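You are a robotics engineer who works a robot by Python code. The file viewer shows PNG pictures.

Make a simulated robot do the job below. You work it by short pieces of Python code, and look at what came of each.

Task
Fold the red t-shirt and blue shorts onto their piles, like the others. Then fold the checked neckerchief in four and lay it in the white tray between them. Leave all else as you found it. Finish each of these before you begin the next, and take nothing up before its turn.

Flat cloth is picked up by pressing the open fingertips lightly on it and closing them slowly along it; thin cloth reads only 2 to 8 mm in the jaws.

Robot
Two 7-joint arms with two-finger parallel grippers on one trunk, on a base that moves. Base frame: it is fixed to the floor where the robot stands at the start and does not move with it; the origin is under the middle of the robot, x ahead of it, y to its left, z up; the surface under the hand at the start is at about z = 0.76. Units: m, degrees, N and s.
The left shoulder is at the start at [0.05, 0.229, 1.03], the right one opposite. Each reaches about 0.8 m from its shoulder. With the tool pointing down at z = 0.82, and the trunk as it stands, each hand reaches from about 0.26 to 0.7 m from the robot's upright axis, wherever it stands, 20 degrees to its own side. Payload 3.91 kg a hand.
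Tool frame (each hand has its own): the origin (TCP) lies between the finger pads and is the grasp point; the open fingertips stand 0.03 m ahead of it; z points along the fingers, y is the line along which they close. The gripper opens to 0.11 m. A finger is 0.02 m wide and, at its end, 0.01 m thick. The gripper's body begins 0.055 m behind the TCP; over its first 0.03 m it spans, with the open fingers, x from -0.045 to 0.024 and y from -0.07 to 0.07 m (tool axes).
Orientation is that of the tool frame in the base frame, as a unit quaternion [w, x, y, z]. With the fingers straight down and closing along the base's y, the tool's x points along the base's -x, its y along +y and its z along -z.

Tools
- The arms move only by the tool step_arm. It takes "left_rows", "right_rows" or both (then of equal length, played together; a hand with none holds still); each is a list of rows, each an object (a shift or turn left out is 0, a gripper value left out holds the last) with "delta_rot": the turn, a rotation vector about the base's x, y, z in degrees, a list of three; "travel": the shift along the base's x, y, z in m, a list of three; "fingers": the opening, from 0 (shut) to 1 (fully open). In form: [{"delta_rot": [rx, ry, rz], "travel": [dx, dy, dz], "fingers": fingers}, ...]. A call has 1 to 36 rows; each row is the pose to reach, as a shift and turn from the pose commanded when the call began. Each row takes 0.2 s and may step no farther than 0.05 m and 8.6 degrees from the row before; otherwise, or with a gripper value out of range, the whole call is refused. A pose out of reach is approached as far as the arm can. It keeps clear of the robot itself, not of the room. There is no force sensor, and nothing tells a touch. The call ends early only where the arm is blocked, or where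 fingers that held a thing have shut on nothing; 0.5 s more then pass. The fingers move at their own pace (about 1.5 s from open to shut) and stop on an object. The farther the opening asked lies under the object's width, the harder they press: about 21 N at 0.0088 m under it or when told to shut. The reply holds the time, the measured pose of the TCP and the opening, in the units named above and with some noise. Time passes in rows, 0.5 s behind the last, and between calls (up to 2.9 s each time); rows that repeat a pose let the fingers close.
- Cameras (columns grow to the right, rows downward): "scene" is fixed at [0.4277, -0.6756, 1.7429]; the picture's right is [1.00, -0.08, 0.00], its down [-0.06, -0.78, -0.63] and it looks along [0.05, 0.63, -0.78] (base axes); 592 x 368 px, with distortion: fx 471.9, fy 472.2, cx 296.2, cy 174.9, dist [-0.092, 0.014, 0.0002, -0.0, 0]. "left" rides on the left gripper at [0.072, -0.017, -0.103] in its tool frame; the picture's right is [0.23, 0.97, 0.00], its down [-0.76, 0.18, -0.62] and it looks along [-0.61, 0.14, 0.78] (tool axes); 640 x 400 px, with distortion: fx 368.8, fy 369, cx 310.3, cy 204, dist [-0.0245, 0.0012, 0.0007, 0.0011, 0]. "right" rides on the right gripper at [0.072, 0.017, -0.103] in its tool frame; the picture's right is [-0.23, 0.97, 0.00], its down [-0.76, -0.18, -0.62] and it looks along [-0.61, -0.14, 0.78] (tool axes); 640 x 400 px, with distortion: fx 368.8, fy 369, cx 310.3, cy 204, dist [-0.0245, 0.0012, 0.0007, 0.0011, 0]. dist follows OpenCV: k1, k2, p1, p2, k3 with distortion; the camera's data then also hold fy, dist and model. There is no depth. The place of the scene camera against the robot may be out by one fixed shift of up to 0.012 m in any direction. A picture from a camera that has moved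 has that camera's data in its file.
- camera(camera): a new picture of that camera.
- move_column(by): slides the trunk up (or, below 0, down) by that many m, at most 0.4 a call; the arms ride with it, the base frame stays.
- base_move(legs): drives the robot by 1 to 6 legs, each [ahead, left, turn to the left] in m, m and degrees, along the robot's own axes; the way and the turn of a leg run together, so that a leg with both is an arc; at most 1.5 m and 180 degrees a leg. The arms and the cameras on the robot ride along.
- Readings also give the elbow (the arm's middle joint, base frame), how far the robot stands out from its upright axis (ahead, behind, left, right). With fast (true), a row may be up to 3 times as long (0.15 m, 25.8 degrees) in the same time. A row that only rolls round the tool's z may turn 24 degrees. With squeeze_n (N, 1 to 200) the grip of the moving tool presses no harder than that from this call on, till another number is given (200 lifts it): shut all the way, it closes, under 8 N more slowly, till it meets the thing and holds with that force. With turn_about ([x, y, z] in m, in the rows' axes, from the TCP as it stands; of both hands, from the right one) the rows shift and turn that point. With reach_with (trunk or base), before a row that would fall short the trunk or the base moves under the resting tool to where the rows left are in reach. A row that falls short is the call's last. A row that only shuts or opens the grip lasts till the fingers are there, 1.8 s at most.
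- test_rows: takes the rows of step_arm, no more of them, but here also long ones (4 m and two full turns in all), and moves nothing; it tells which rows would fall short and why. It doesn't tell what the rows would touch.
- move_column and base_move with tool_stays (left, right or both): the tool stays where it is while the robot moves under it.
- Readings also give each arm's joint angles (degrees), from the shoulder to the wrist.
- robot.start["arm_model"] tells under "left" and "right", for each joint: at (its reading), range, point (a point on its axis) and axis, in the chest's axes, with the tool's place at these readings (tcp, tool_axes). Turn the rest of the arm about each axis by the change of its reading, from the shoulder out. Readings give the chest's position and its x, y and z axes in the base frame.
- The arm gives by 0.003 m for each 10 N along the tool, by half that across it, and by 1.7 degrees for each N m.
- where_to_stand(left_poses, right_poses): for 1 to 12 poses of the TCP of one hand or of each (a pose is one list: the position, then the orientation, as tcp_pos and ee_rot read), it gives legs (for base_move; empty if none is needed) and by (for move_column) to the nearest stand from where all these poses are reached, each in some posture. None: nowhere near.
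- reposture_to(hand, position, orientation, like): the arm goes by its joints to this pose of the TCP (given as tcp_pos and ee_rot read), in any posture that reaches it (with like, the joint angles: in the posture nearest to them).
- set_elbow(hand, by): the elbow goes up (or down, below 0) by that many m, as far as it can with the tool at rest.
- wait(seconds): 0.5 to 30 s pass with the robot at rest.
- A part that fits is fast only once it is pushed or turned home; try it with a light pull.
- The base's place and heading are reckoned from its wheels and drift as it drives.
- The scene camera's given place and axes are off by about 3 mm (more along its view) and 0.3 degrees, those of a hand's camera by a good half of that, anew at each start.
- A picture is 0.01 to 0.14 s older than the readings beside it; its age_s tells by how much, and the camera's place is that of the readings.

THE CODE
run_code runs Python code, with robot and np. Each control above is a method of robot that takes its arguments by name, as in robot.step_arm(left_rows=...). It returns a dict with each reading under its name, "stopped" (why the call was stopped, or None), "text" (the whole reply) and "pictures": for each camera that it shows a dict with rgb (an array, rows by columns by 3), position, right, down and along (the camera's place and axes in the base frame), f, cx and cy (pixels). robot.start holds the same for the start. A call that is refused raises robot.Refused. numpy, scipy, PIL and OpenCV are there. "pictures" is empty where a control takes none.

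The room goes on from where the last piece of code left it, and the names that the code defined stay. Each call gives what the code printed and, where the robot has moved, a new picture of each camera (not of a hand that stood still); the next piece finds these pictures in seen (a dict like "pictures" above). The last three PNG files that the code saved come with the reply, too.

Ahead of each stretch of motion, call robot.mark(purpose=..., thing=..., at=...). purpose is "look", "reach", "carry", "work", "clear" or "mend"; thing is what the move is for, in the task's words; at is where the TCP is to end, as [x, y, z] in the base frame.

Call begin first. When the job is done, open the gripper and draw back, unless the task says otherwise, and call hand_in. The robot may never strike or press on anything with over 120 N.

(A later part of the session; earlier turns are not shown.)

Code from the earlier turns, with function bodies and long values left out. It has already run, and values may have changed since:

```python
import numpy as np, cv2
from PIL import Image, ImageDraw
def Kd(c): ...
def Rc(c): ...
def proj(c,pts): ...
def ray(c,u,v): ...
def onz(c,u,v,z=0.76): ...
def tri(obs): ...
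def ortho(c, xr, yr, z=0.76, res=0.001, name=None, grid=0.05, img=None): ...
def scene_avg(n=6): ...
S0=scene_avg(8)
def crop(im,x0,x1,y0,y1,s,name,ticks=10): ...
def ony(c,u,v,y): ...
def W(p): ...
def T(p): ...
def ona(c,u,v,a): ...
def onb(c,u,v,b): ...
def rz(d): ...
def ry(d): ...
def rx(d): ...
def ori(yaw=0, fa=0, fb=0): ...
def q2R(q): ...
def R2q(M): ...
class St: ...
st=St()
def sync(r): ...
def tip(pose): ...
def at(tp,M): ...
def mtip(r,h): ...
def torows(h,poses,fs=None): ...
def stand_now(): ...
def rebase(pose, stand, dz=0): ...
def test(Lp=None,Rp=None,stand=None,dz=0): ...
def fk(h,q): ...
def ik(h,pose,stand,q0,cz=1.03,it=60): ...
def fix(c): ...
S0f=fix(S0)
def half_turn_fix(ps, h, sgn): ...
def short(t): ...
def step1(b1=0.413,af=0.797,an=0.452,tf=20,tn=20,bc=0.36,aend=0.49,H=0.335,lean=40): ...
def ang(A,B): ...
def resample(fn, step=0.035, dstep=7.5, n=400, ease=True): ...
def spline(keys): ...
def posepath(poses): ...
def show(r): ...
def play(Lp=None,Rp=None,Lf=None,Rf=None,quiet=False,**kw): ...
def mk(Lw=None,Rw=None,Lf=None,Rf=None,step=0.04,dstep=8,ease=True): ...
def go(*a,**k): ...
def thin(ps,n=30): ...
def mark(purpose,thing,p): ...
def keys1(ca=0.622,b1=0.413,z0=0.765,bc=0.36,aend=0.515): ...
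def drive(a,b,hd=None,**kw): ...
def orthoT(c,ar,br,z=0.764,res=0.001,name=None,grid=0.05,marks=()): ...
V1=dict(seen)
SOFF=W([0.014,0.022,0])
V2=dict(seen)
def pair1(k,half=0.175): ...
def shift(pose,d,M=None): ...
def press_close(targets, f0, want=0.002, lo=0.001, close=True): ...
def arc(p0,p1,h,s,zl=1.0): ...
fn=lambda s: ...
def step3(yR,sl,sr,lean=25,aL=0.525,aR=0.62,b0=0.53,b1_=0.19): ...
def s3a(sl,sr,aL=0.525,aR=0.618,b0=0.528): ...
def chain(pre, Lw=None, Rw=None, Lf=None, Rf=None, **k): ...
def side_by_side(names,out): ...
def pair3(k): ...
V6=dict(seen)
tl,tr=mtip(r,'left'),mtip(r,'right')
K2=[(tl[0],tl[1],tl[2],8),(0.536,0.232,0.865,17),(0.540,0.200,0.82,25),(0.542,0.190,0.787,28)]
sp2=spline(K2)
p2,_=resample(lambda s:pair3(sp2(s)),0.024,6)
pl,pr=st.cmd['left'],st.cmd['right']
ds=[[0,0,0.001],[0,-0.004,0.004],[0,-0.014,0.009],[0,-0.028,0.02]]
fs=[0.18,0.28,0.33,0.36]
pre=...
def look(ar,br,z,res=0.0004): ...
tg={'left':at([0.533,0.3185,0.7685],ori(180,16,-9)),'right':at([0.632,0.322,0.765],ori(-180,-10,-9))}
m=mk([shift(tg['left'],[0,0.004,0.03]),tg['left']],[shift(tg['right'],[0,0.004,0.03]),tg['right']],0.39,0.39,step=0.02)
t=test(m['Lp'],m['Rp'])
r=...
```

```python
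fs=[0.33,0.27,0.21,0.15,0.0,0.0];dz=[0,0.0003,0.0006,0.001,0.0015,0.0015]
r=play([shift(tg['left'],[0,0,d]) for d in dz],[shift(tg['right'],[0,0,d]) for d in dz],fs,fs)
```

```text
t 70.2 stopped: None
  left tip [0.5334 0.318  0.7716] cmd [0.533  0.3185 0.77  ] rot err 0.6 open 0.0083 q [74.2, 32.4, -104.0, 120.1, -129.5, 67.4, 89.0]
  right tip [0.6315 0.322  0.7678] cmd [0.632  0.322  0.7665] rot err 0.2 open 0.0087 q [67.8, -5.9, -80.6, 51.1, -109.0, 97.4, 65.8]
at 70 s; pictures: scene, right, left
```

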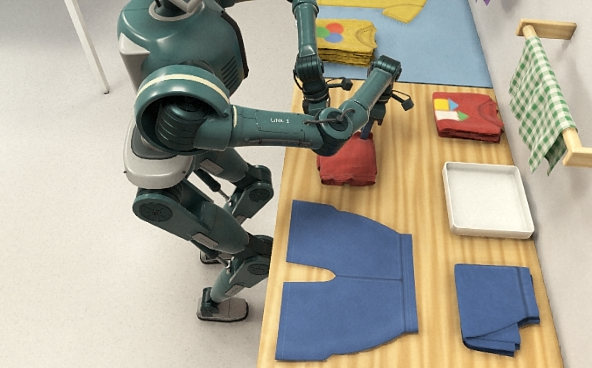

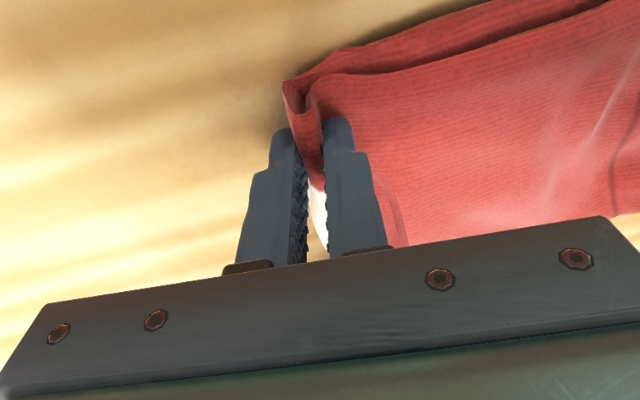

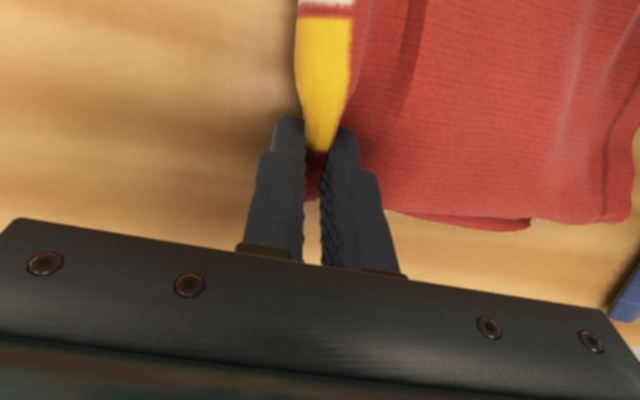

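```python
tl,tr=mtip(r,'left'),mtip(r,'right');c4=(tl+tr)/2;h4=np.linalg.norm((tr-tl)[:2])/2;dz4=(tl[2]-tr[2])/2
def pair4(k):
    ca,cb,phi,z,sl,sr,la=k
    Q=rz(-phi)@rx(la);e=rz(-phi)@np.array([h4,0,0])+np.array([0,0,-dz4]);c=np.array([ca,cb,z])
    return at(c-e,Q@ori(180,sl)),at(c+e,Q@ori(-180,-sr))
KA=[(c4[0],c4[1],0,c4[2],16,10,-9),(c4[0],c4[1]-0.03,0,0.87,16,10,-4),(c4[0]+0.01,c4[1]-0.03,12,0.97,16,10,8),(0.64,0.33,55,1.015,18,8,30),(0.72,0.37,90,1.02,20,6,50)]
spA=spline(KA);pA,_=resample(lambda s:pair4(spA(s)),0.032,7);print(len(pA))
print(short(test([p[0] for p in pA],[p[1] for p in pA])))
for la in (55,68):
  KB=[(0.80,0.42,90,1.02,20,6,55),(1.0,0.42,90,0.99,20,6,la),(0.93,0.42,90,0.89,20,6,la-3),(0.862,0.42,90,0.815,20,6,55)]
  pB=[pair4(k) for k in KB]
  for sd in [(0.195,0.30,9),(0.22,0.26,9),(0.24,0.26,9),(0.22,0.26,15),(0.26,0.26,9)]:
    q=[(rebase(a,sd),rebase(b,sd)) for a,b in pB]
    print(la,sd,short(test([p[0] for p in pA+q],[p[1] for p in pA+q])))
S=fix(scene_avg(4));crop(S['rgb'],110,310,110,330,6,'c0.png')
```

```text
21
OK
55 (0.195, 0.3, 9) left hand would fall short: row 23 (row 23: the arm is stretched; short by 0.017 m and 0.0 degrees | right hand would fall short: row 25 (row 25: joint 5, 7 at its end ; short by 0.021 m and 1.0 degrees
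55 (0.22, 0.26, 9) right hand would fall short: row 25 (row 25: joint 5, 7 at its end ; short by 0.036 m and 1.0 degrees
55 (0.24, 0.26, 9) right hand would fall short: row 25 (row 25: joint 5, 7 at its end ; short by 0.047 m and 2.0 degrees
55 (0.22, 0.26, 15) left hand would fall short: row 23 (row 23: the arm is stretched; short by 0.018 m and 0.0 degrees | right hand would fall short: row 25 (row 25: joint 5, 7 at its end ; short by 0.047 m and 2.0 degrees
55 (0.26, 0.26, 9) right hand would fall short: row 25 (row 25: joint 5, 7 at its end ; short by 0.058 m and 2.0 degrees
68 (0.195, 0.3, 9) right hand would fall short: row 24, 25 (row 24: joint 5, 7 at its end ; short by 0.042 m and 0.0 degrees
68 (0.22, 0.26, 9) right hand would fall short: row 24, 25 (row 24: joint 5, 7 at its end ; short by 0.062 m and 1.0 degrees
68 (0.24, 0.26, 9) right hand would fall short: row 24, 25 (row 24: joint 5, 7 at its end ; short by 0.082 m and 1.0 degrees
68 (0.22, 0.26, 15) right hand would fall short: row 24, 25 (row 24: joint 5, 7 at its end ; short by 0.083 m and 1.0 degrees
68 (0.26, 0.26, 9) right hand would fall short: row 24, 25 (row 24: joint 5, 7 at its end ; short by 0.102 m and 2.0 degrees
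at 71 s; pictures: scene, c0.png
```

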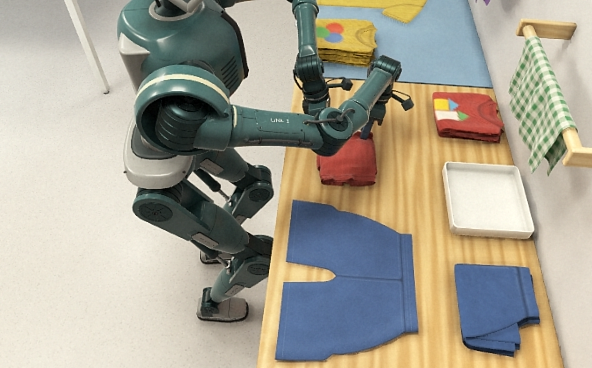

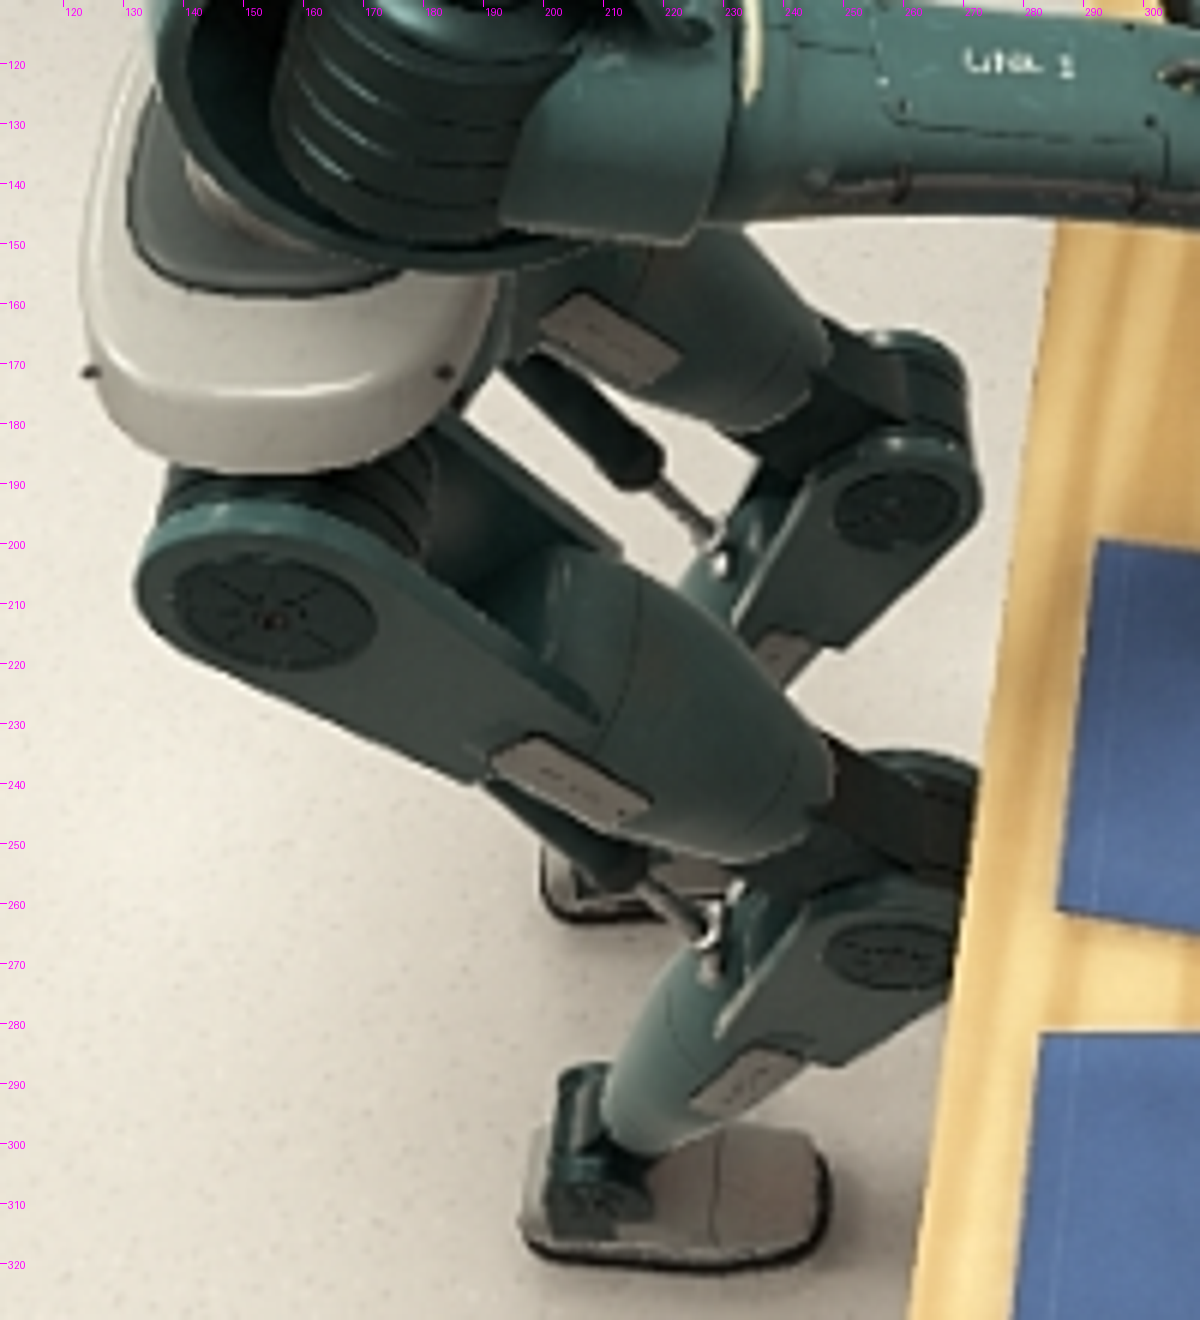

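```python
n=stand_now()
def onplane_y(c,u,v,y):
    Q=rz(-n[2]);r_=Q@T(ray(c,u,v));o=Q@(T(c['position'])-np.array([n[0],n[1],0]));return o+r_*(y-o[1])/r_[1]
for p,y in [((213,203),-0.11),((235,218),-0.11),((248,238),-0.11),((259,269),-0.17),((259,194),0.06),((155,212),-0.19),((193,160),-0.1)]:print(p,onplane_y(S,*p,y).round(3))
for sl,sr,le in ((20,6,45),(20,6,38),(12,14,50),(12,14,42),(4,24,50)):
  KB=[(0.80,0.42,90,1.02,20,6,55),(1.0,0.42,90,0.99,20,6,58),(0.93,0.42,90,0.89,(20+sl)/2,(6+sr)/2,54),(0.862,0.42,90,0.815,sl,sr,le)]
  pB=[pair4(k) for k in KB]
  for sd in [(0.22,0.26,9),(0.225,0.27,4)]:
    q=[(rebase(a,sd),rebase(b,sd)) for a,b in pB]
    print(sl,sr,le,sd,short(test([p[0] for p in pA+q],[p[1] for p in pA+q])))
```

```text
(213, 203) [ 0.032 -0.11   0.683]
(235, 218) [ 0.084 -0.11   0.603]
(248, 238) [ 0.113 -0.11   0.489]
(259, 269) [ 0.14  -0.17   0.397]
(259, 194) [0.15  0.06  0.486]
(155, 212) [-0.1   -0.19   0.768]
(193, 160) [ 0.005 -0.1    0.855]
20 6 45 (0.22, 0.26, 9) OK
20 6 45 (0.225, 0.27, 4) OK
20 6 38 (0.22, 0.26, 9) OK
20 6 38 (0.225, 0.27, 4) OK
12 14 50 (0.22, 0.26, 9) OK
12 14 50 (0.225, 0.27, 4) OK
12 14 42 (0.22, 0.26, 9) OK
12 14 42 (0.225, 0.27, 4) OK
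4 24 50 (0.22, 0.26, 9) OK
4 24 50 (0.225, 0.27, 4) OK
at 71 s; pictures: scene
```

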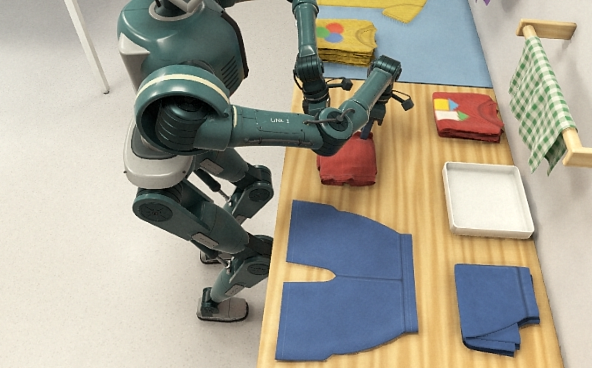

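```python
mark('carry','red t-shirt',pair4((0.862,0.42,90,0.815,16,10,48))[1][0])
r=play([p[0] for p in pA],[p[1] for p in pA])
if not r['stopped']:
    r=drive(0.235,0.26);print(r['stopped'],stand_now());show(r)
    S=fix(scene_avg(4));crop(S['rgb'],370,530,0,170,7,'c0.png')
```

```text
t 75.7 stopped: None
  left tip [0.7202 0.4189 1.0218] cmd [0.72   0.419  1.0219] rot err 0.2 open 0.0076 q [96.8, 51.4, -93.2, 110.3, -113.6, 44.2, -37.1]
  right tip [0.7201 0.3206 1.0179] cmd [0.72   0.321  1.0181] rot err 0.3 open 0.0076 q [81.3, 11.0, -75.0, 100.0, -147.3, 97.9, 172.7]
None (np.float64(0.22775055400234875), np.float64(0.2563101347032989), np.float64(8.8))
t 77.0 stopped: None
  left tip [0.7786 0.4587 1.0212] cmd [0.7786 0.4587 1.0212] rot err 0.0 open 0.0076 q [96.8, 51.5, -93.2, 110.3, -113.4, 43.9, -37.7]
  right tip [0.7782 0.3602 1.0178] cmd [0.7782 0.3602 1.0178] rot err 0.0 open 0.0076 q [81.3, 11.0, -75.0, 100.0, -147.3, 97.8, 172.6]
at 77 s; pictures: scene, right, left, c0.png
```

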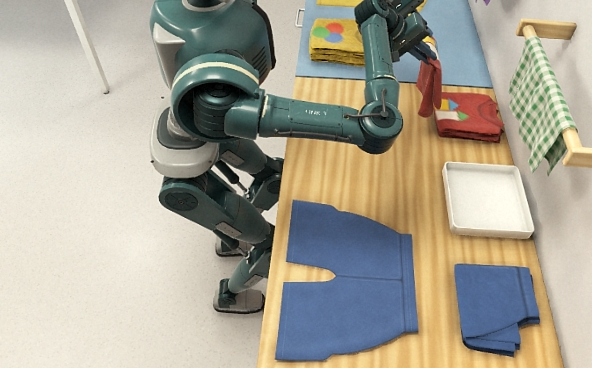

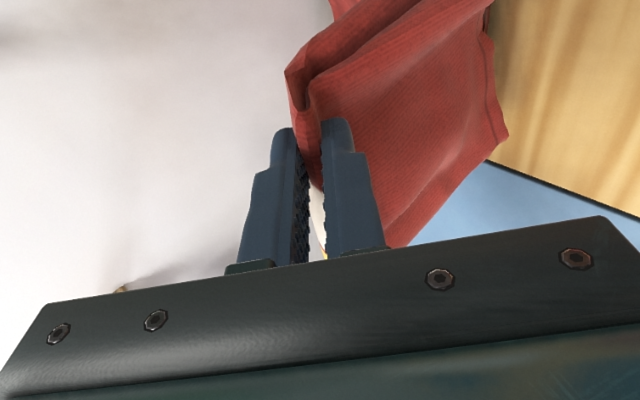

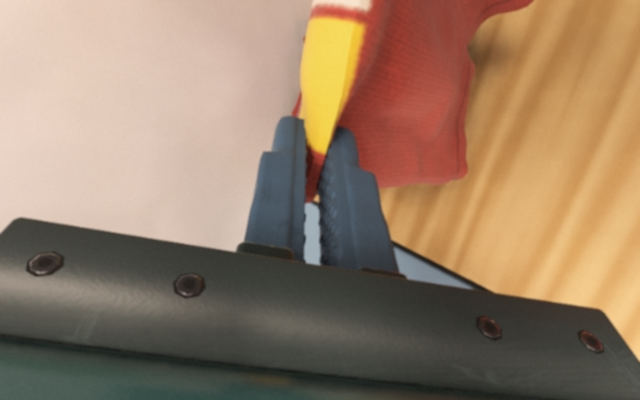

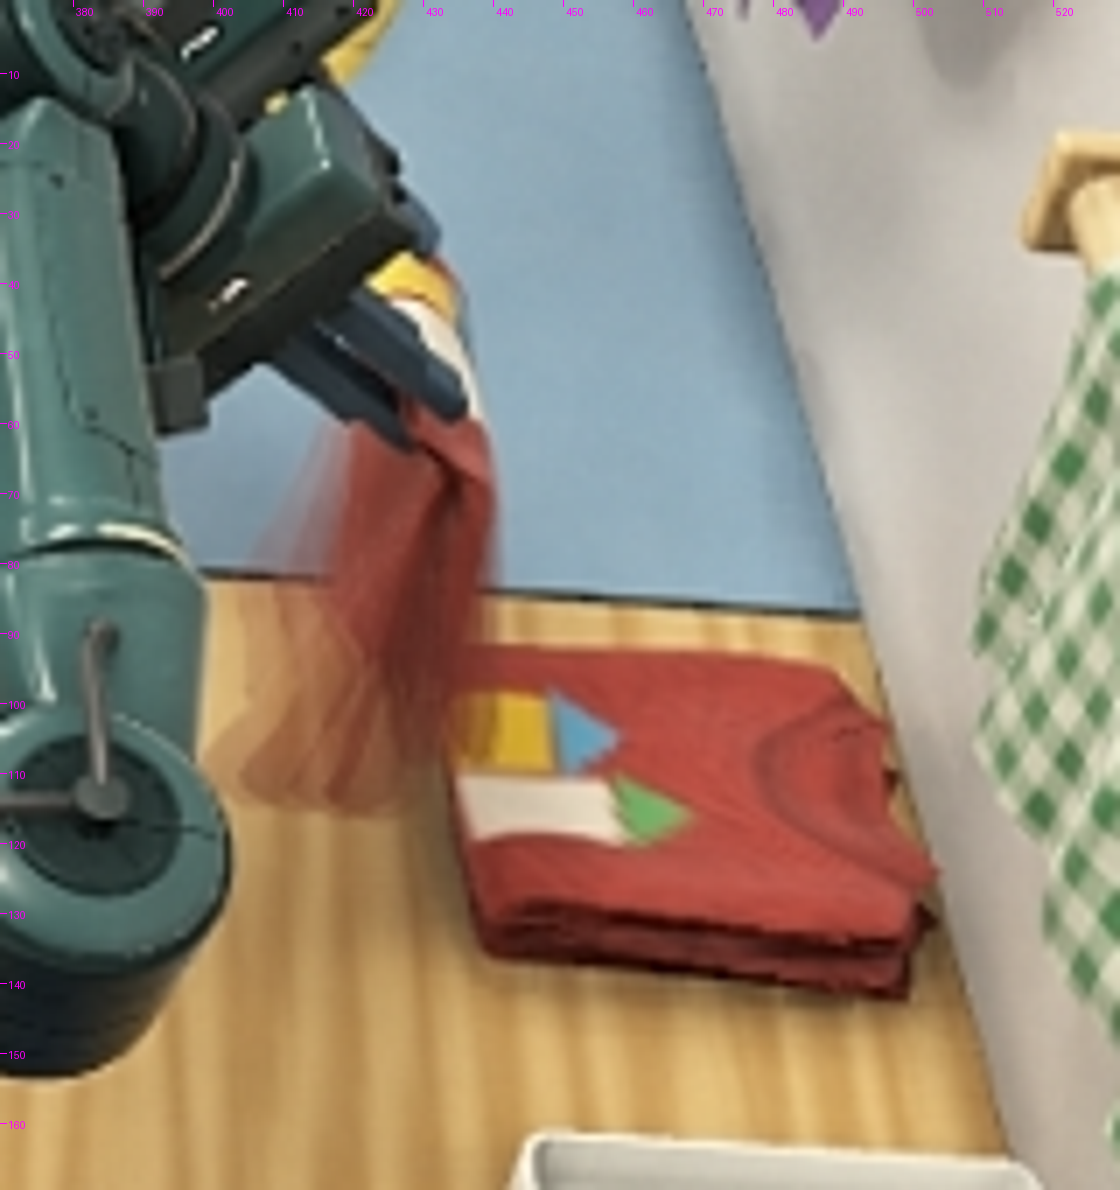

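```python
S=fix(scene_avg(4))
def overlay(c,pts,x0,x1,y0,y1,s,name):
    crop(c['rgb'],x0,x1,y0,y1,s,name);I=Image.open(name);D=ImageDraw.Draw(I)
    for u,v in proj(c,np.array([W(p) for p in pts])):
        u=(u-x0+.5)*s;v=(v-y0+.5)*s;D.ellipse([u-3,v-3,u+3,v+3],outline=(0,255,255),width=2)
    I.save(name)
def tipcorners(h,w=None):
    p,M=st.cmd[h];w=st.last[h+'_opening'] if w is None else w;t=mtip(st.last,h)
    return [t+sx*0.01*M[:,0]+sy*(w/2+k)*M[:,1] for sx in(-1,1) for sy in(-1,1) for k in (0,0.01)]
overlay(S,tipcorners('right')+tipcorners('left'),380,520,10,150,8,'c0.png')
VL=robot.camera(camera='left')['pictures']['left'];VR=robot.camera(camera='right')['pictures']['right']
Image.fromarray(np.hstack([VL['rgb'],VR['rgb']])).save('c1.png')
```

```text
at 81 s; pictures: c0.png, c1.png
```

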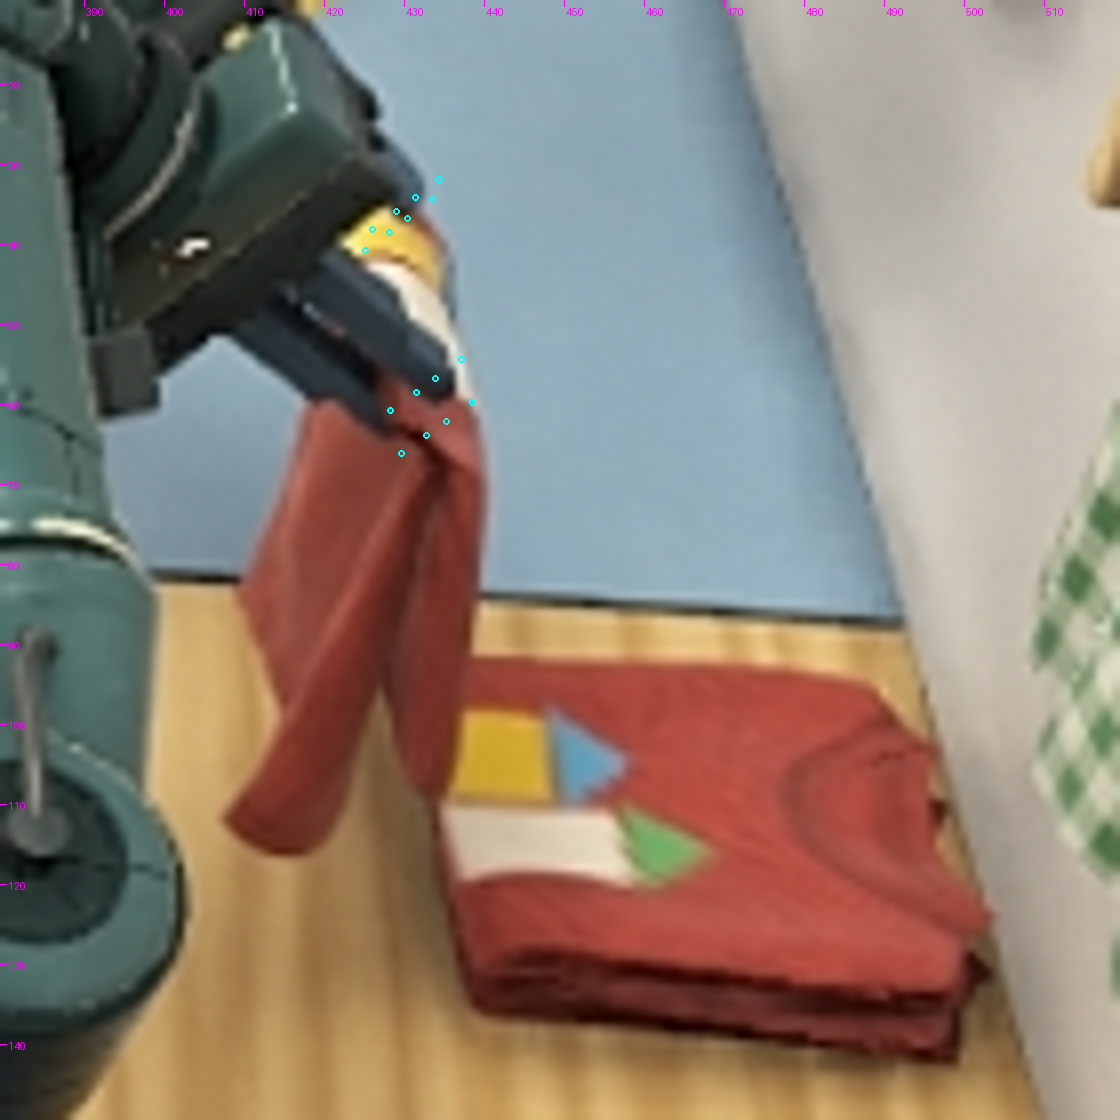

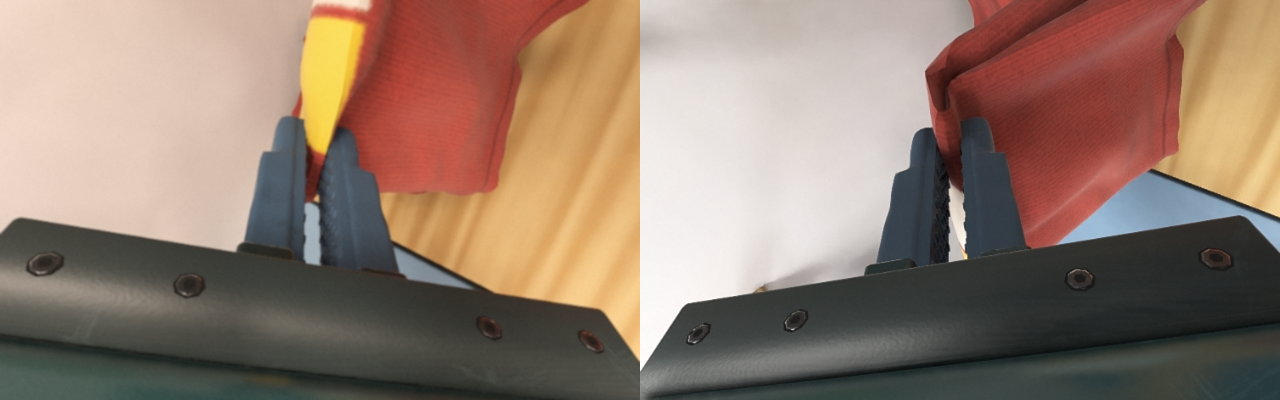

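```python
print('hem',onb(S,407.5,112,0.345).round(3),onb(S,414,116.5,0.345).round(3),onb(S,421,113,0.345).round(3),'collar',onb(S,434,110,0.335).round(3),'hem left',onb(S,409.5,84,0.475).round(3))
print('hemL stereo',T(tri([(VL,497,188),(VR,537,152)])[0]).round(3),T(tri([(S,409.5,84),(VR,537,152)])[0]).round(3))
print('tip by scene',onb(S,431.5,61,0.35).round(3),'wall',T(onz(S,510,161,0.76)).round(3),T(onz(S,496,100,0.76)).round(3))
print('pile top',[T(onz(S,*p,0.797)).round(3)[:2].tolist() for p in [(432.5,92),(488,95),(496.5,103),(503.5,124),(498,133),(438,128)]])
tl,tr=mtip(st.last,'left'),mtip(st.last,'right');c=(tl+tr)/2;print(c)
for af,la in ((1.02,55),(1.02,62),(1.025,65)):
    KB=[(c[0],c[1],90,c[2],20,6,50),(0.92,0.42,90,1.015,19,7,la-3),(af,0.42,90,0.99,18,8,la),(af-0.005,0.42,90,0.968,18,8,la),(0.95,0.42,90,0.905,17,10,54),(0.89,0.42,90,0.848,15,12,50),(0.853,0.42,90,0.815,14,13,48)]
    spB=spline(KB);pB,_=resample(lambda s:pair4(spB(s)),0.026,7)
    print(af,la,len(pB),short(test([p[0] for p in pB],[p[1] for p in pB])))
```

```text
hem [0.742 0.345 0.852] [0.762 0.345 0.837] [0.779 0.345 0.851] collar [0.808 0.335 0.874] hem left [0.758 0.475 0.843]
hemL stereo [0.757 0.479 0.835] [0.756 0.473 0.844]
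tip by scene [0.771 0.35  1.023] wall [1.042 0.272 0.76 ] [1.05  0.527 0.76 ]
pile top [[0.838, 0.5], [1.009, 0.504], [1.029, 0.47], [1.032, 0.381], [1.009, 0.342], [0.838, 0.346]]
[0.77836798 0.40947694 1.01953247]
1.02 55 20 OK
1.02 62 20 OK
1.025 65 20 OK
at 81 s; pictures: scene
```

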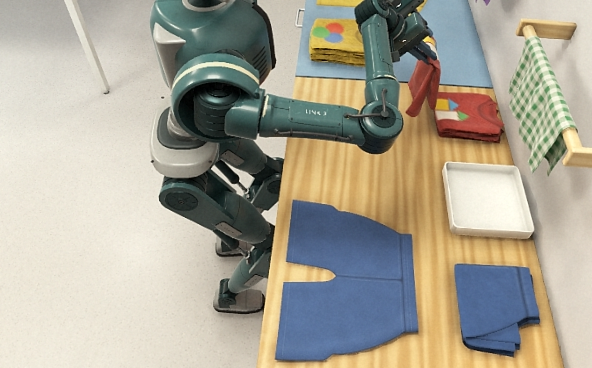

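```python
bp=0.422
def rowsB(la):
    K=[(c[0]+0.02,c[1]+0.002,90,c[2],20,6,54),(0.835,0.415,90,1.017,20,6,min(la,60)),(0.88,0.419,90,1.013,19,7,min(la,66)),(0.927,bp,90,1.007,19,7,min(la,71)),(0.974,bp,90,0.999,18,8,la),(1.021,bp,90,0.988,18,8,la),
       (1.019,bp,90,0.965,18,8,la-3),(1.003,bp,90,0.948,18,8,la-7),(0.983,bp,90,0.931,17,9,la-11),(0.962,bp,90,0.913,17,10,la-14),(0.95,bp,90,0.902,17,10,la-16)]
    return [pair4(k) for k in K]
for la in (74,70,66):
    pB=rowsB(la);fin=[pair4((0.89,bp,90,0.848,15,12,50)),pair4((0.845,bp,90,0.815,14,13,46))]
    t=test([p[0] for p in pB+fin],[p[1] for p in pB+fin]);print(la,short(t))
    if t.startswith('every'):break
if t.startswith('every'):
    r=play([p[0] for p in pB],[p[1] for p in pB])
    S=fix(scene_avg(4));crop(S['rgb'],400,540,30,160,8,'c0.png')
```

```text
74 right hand would fall short: row 4, 5, 6 (row 4: joint 5, 7 at its end ; short by 0.035 m and 4.0 degrees
70 right hand would fall short: row 4 (row 4: joint 5, 7 at its end ; short by 0.023 m and 3.0 degrees
66 OK
t 83.6 stopped: None
  left tip [0.9501 0.4709 0.904 ] cmd [0.95   0.471  0.9039] rot err 0.2 open 0.0076 q [86.2, 23.3, -101.8, 57.2, -92.3, 25.0, -68.4]
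  right tip [0.9499 0.3725 0.9003] cmd [0.95   0.373  0.9001] rot err 0.2 open 0.0076 q [74.6, 2.7, -78.2, 53.3, -149.8, 56.2, 156.4]
at 84 s; pictures: scene, right, left, c0.png
```

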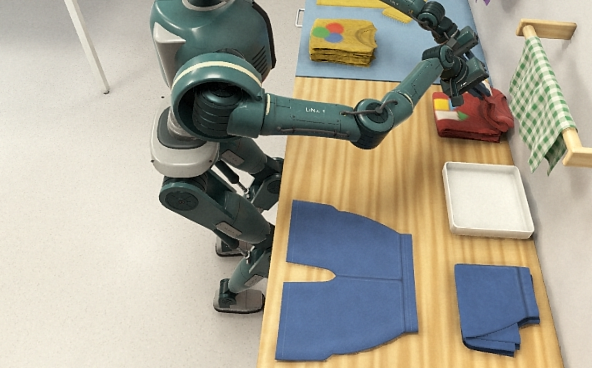

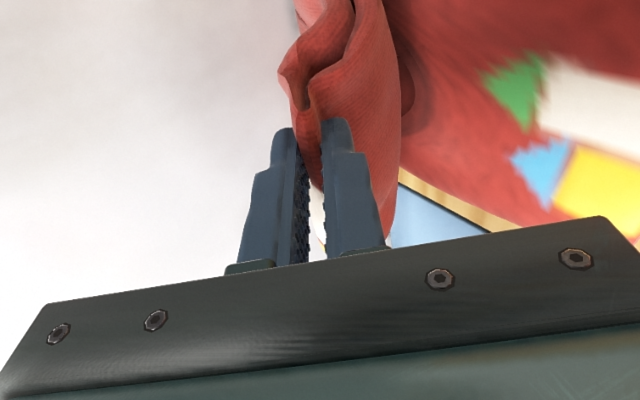

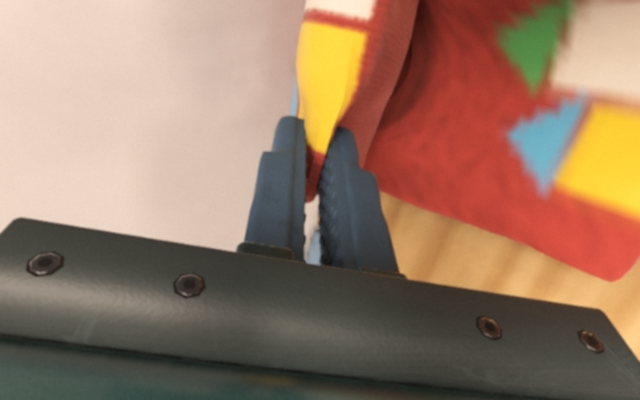

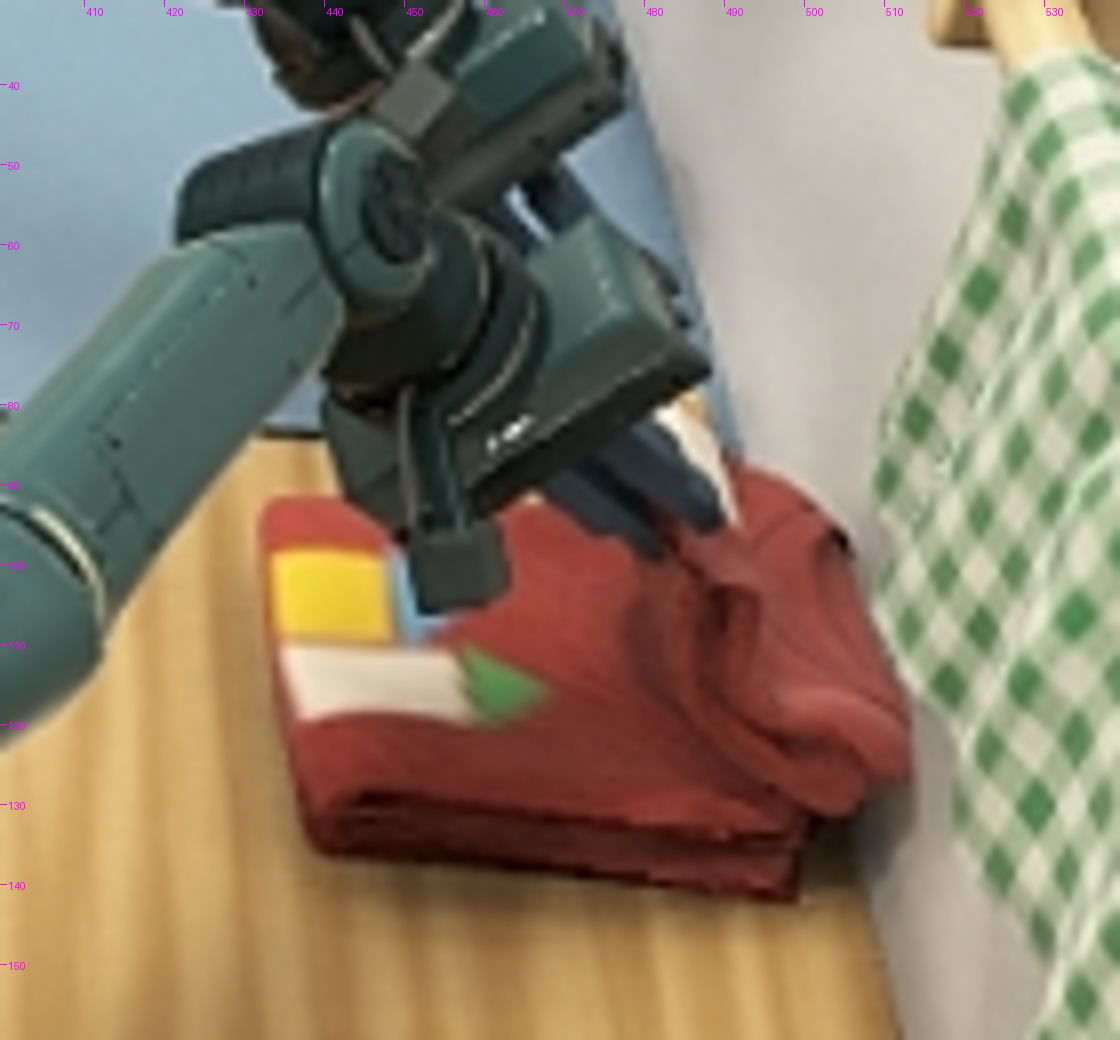

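```python
V8=dict(seen)
def gam(im,g=0.65): return (255*(im/255.)**g).astype(np.uint8)
VR=dict(V8['right']);VR['rgb']=np.mean([robot.camera(camera='right')['pictures']['right']['rgb'] for i in range(4)],0).astype(np.uint8)
crop(gam(VR['rgb']),250,640,0,260,4,'c0.png',20)
crop(gam(V8['left']['rgb']),250,640,0,300,3,'c1.png',20)
S=fix(scene_avg(8));crop(gam(S['rgb']),465,525,80,145,18,'c2.png',5)
for p in [(415,100),(410,65),(403,115),(400,167),(485,75),(513,158)]:print(p,T(onz(VR,*p,0.80)).round(3))
```

```text
(415, 100) [0.975 0.422 0.8  ]
(410, 65) [0.978 0.399 0.8  ]
(403, 115) [0.985 0.438 0.8  ]
(400, 167) [0.991 0.491 0.8  ]
(485, 75) [0.931 0.392 0.8  ]
(513, 158) [0.909 0.438 0.8  ]
at 84 s; pictures: c0.png, c1.png, c2.png
```

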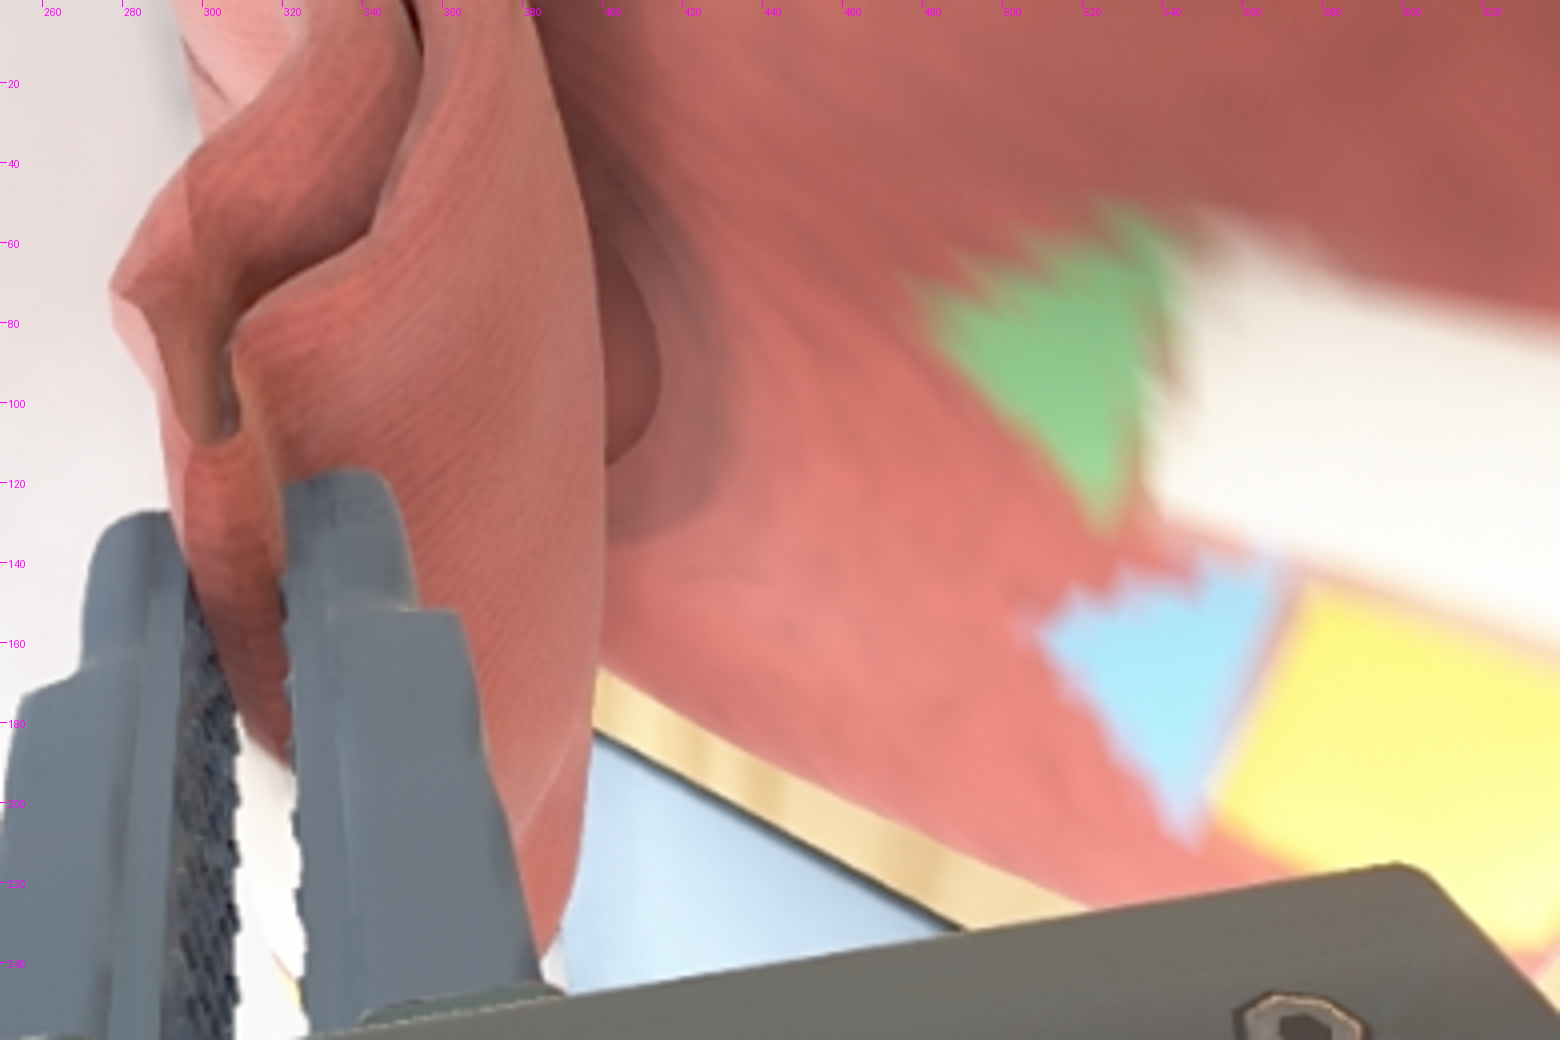

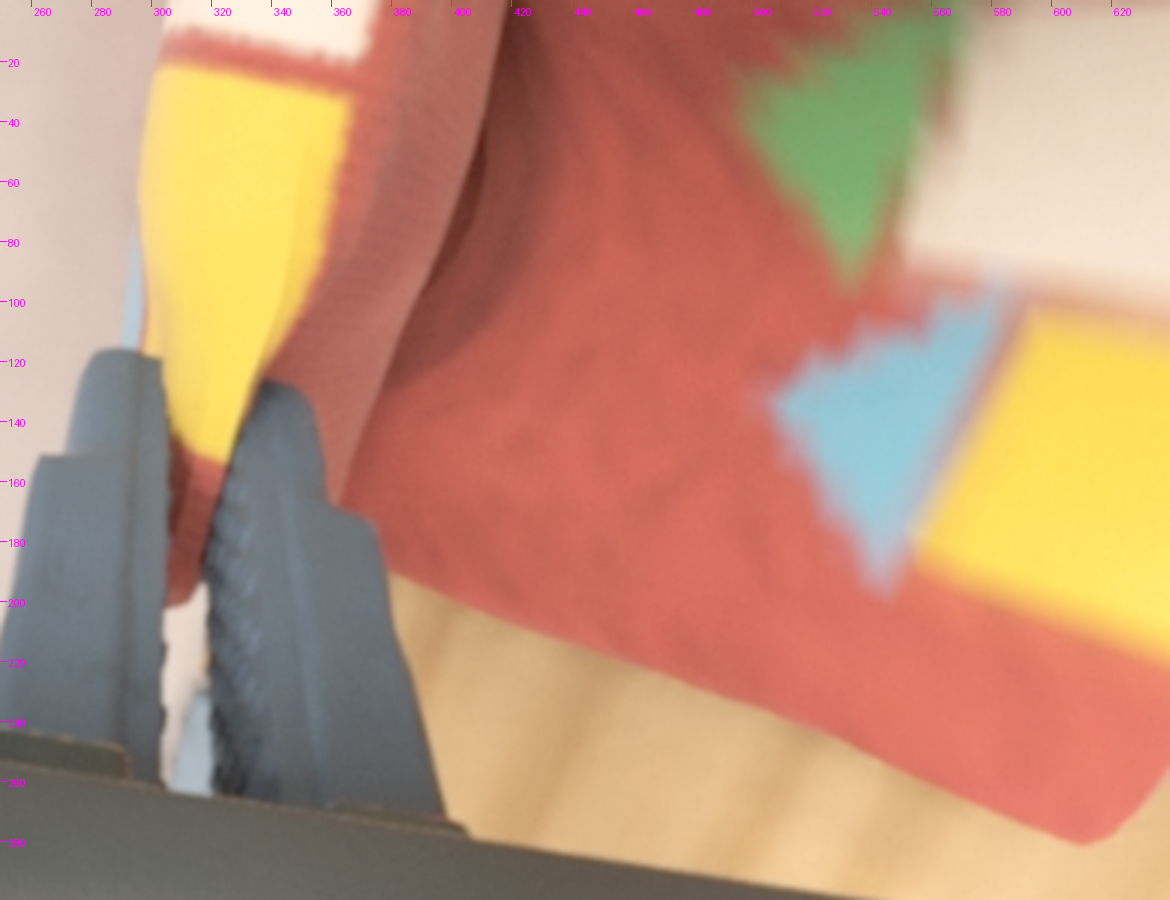

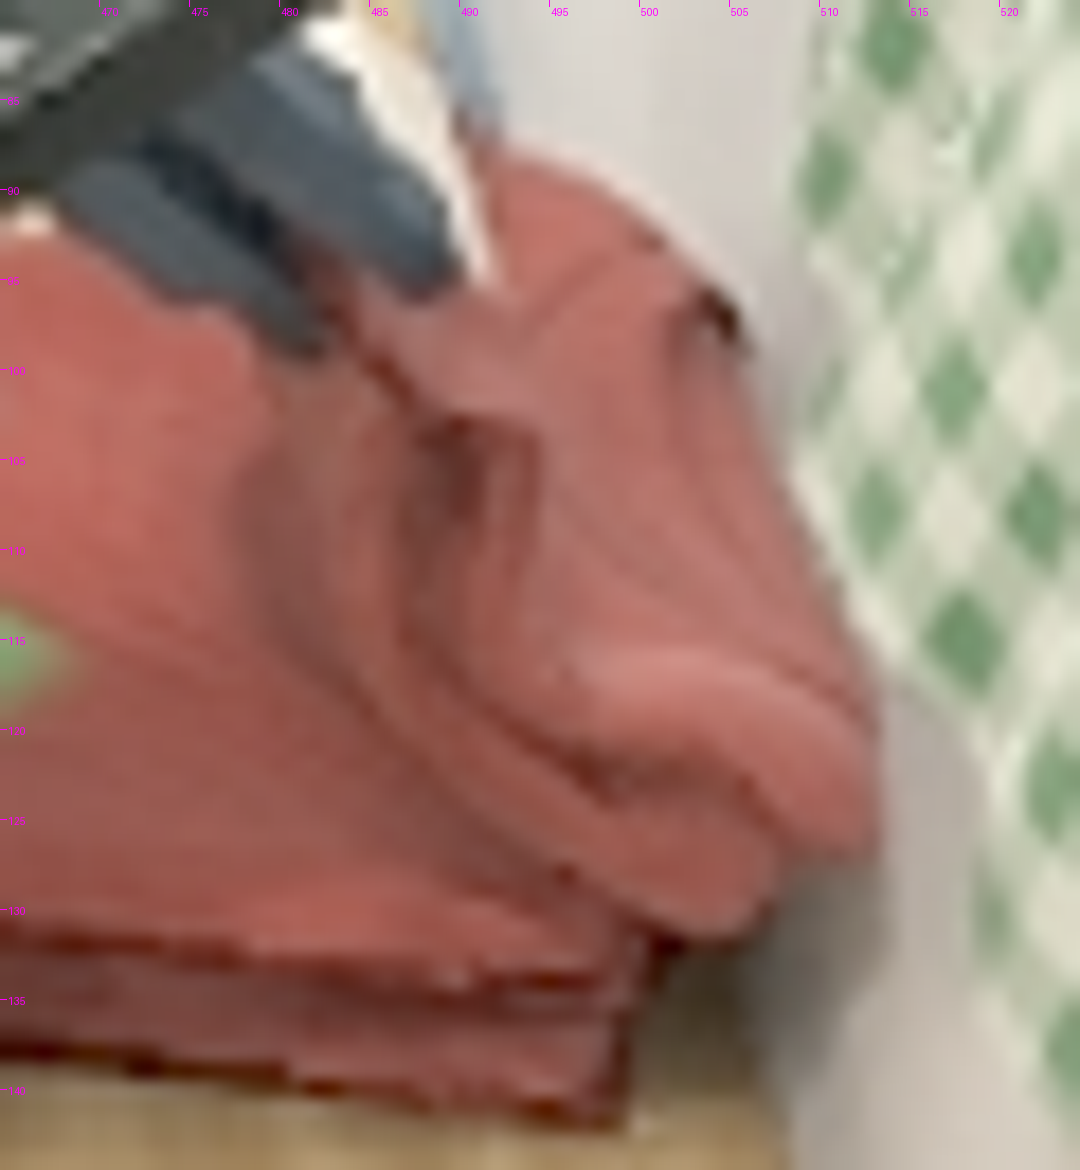

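```python
KB=[(0.95,bp,90,0.902,17,10,50),(0.915,bp,90,0.873,16,11,49),(0.885,bp,90,0.845,15,12,48),(0.864,bp,90,0.821,14,13,47)]
spB=spline(KB);pB,_=resample(lambda s:pair4(spB(s)),0.022,7)
t=test([p[0] for p in pB],[p[1] for p in pB]);print(t)
if t.startswith('every'):
    r=play([p[0] for p in pB],[p[1] for p in pB])
    S=fix(scene_avg(6));crop(gam(S['rgb'],0.8),410,525,60,150,11,'c0.png',5)
```

```text
every row is in reach
t 85.8 stopped: None
  left tip [0.8647 0.4705 0.8242] cmd [0.864  0.471  0.8229] rot err 0.3 open 0.0076 q [81.4, 33.5, -106.1, 80.1, -130.5, 26.2, -29.7]
  right tip [0.8643 0.3723 0.8198] cmd [0.864  0.373  0.8191] rot err 0.3 open 0.0076 q [64.8, 10.5, -82.7, 73.8, -158.5, 60.3, 169.8]
at 86 s; pictures: scene, right, left, c0.png
```

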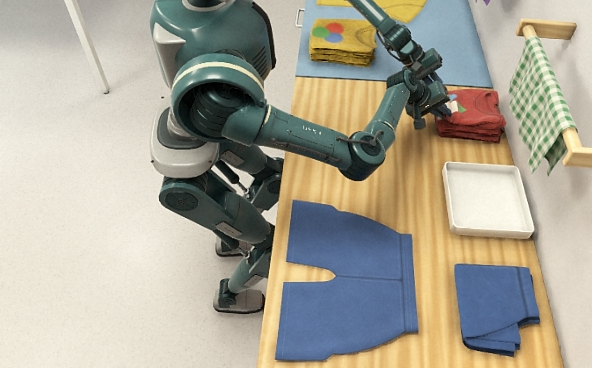

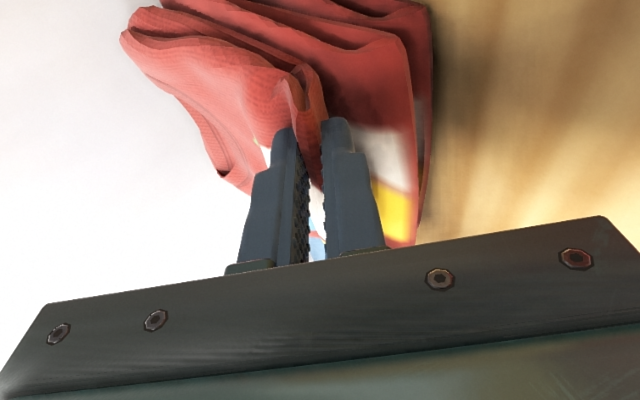

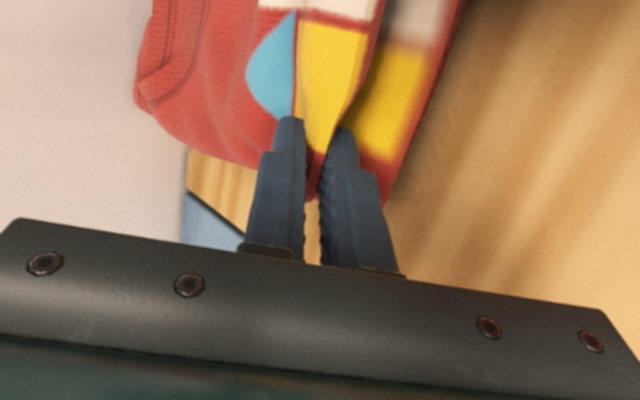

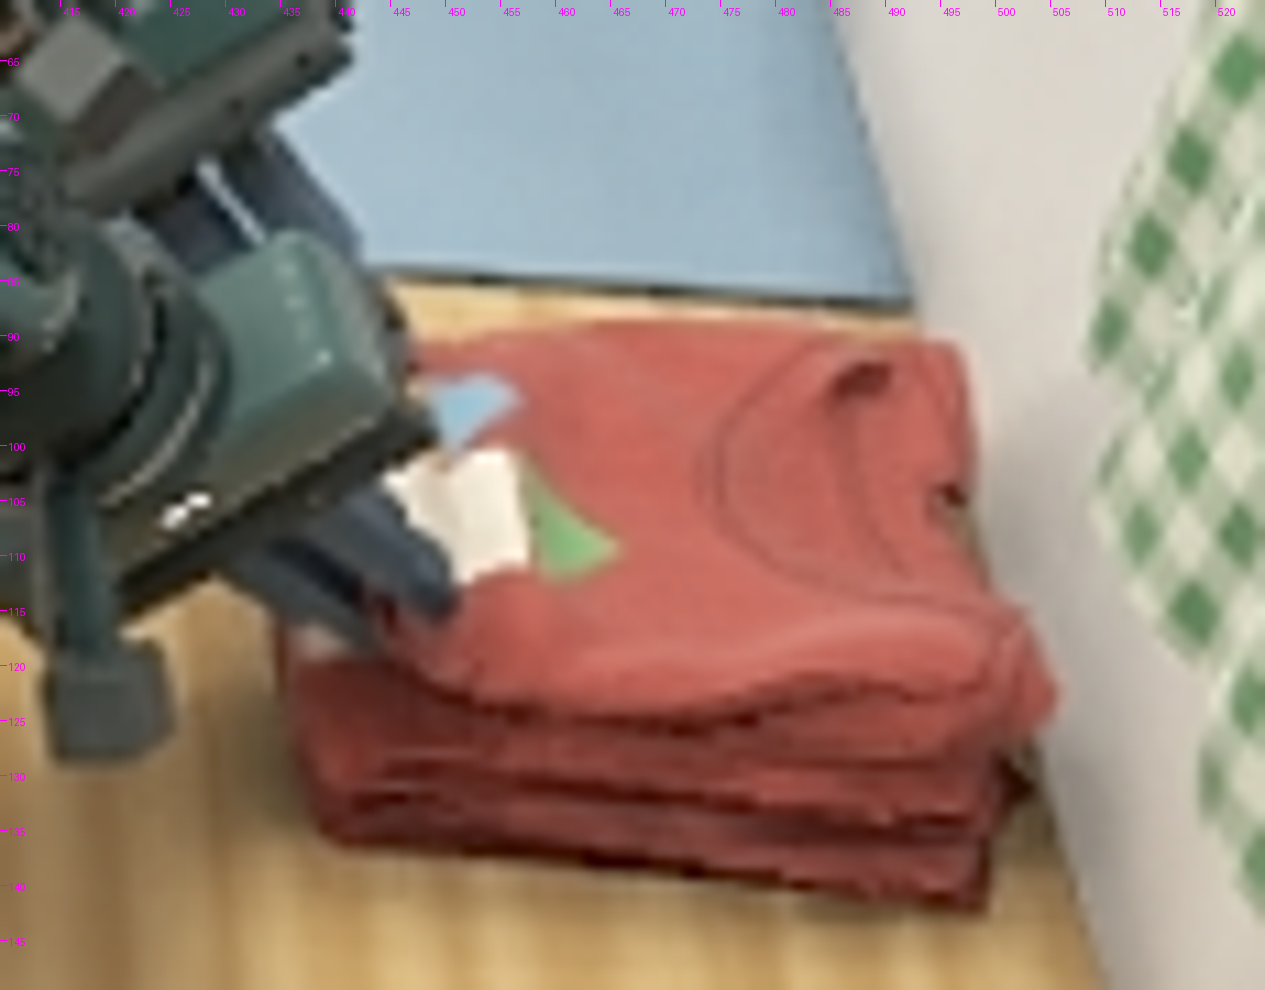

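```python
pl,pr=st.cmd['left'],st.cmd['right']
ds=[[0,0,0.002],[-0.004,0,0.006],[-0.016,0,0.009],[-0.034,0,0.013],[-0.058,0,0.026]];fs=[0.17,0.25,0.30,0.33,0.36];ls=[47,46,44,41,37]
pre=dict(Lp=[shift(pl,d,rz(-90)@rx(l)@ori(180,14)) for d,l in zip(ds,ls)],Rp=[shift(pr,d,rz(-90)@rx(l)@ori(-180,-13)) for d,l in zip(ds,ls)],Lf=fs,Rf=fs)
m=chain(pre,[at([0.72,0.46,0.89],ori(110,25,-8)),at([0.60,0.36,0.89],ori(150,5)),at([0.51,0.272,0.865],ori(180,-10))],[at([0.765,0.35,0.89],ori(-250,25,8)),at([0.765,0.30,0.89],ori(-215,15)),at([0.775,0.272,0.865],ori(-180,10))],[0.6,0.9,1.0],[0.4,0.4,0.4])
t=test(m['Lp'],m['Rp']);print(t,len(m['Lp']))
if t.startswith('every'):
    mark('clear','red t-shirt',m['Rp'][-1][0]);r=play(**m)
    S=fix(scene_avg(6));crop(gam(S['rgb'],0.8),410,525,60,150,11,'c0.png',5)
```

```text
every row is in reach 20
t 90.7 stopped: None
  left tip [0.5094 0.2724 0.8653] cmd [0.51  0.272 0.865] rot err 0.2 open 0.1097 q [92.1, 9.0, -100.6, 110.9, -81.5, 79.4, 91.1]
  right tip [0.775  0.2716 0.8649] cmd [0.775 0.272 0.865] rot err 0.2 open 0.043 q [80.5, 20.3, -84.7, 82.1, -108.4, 87.3, 70.1]
at 91 s; pictures: scene, right, left, c0.png
```

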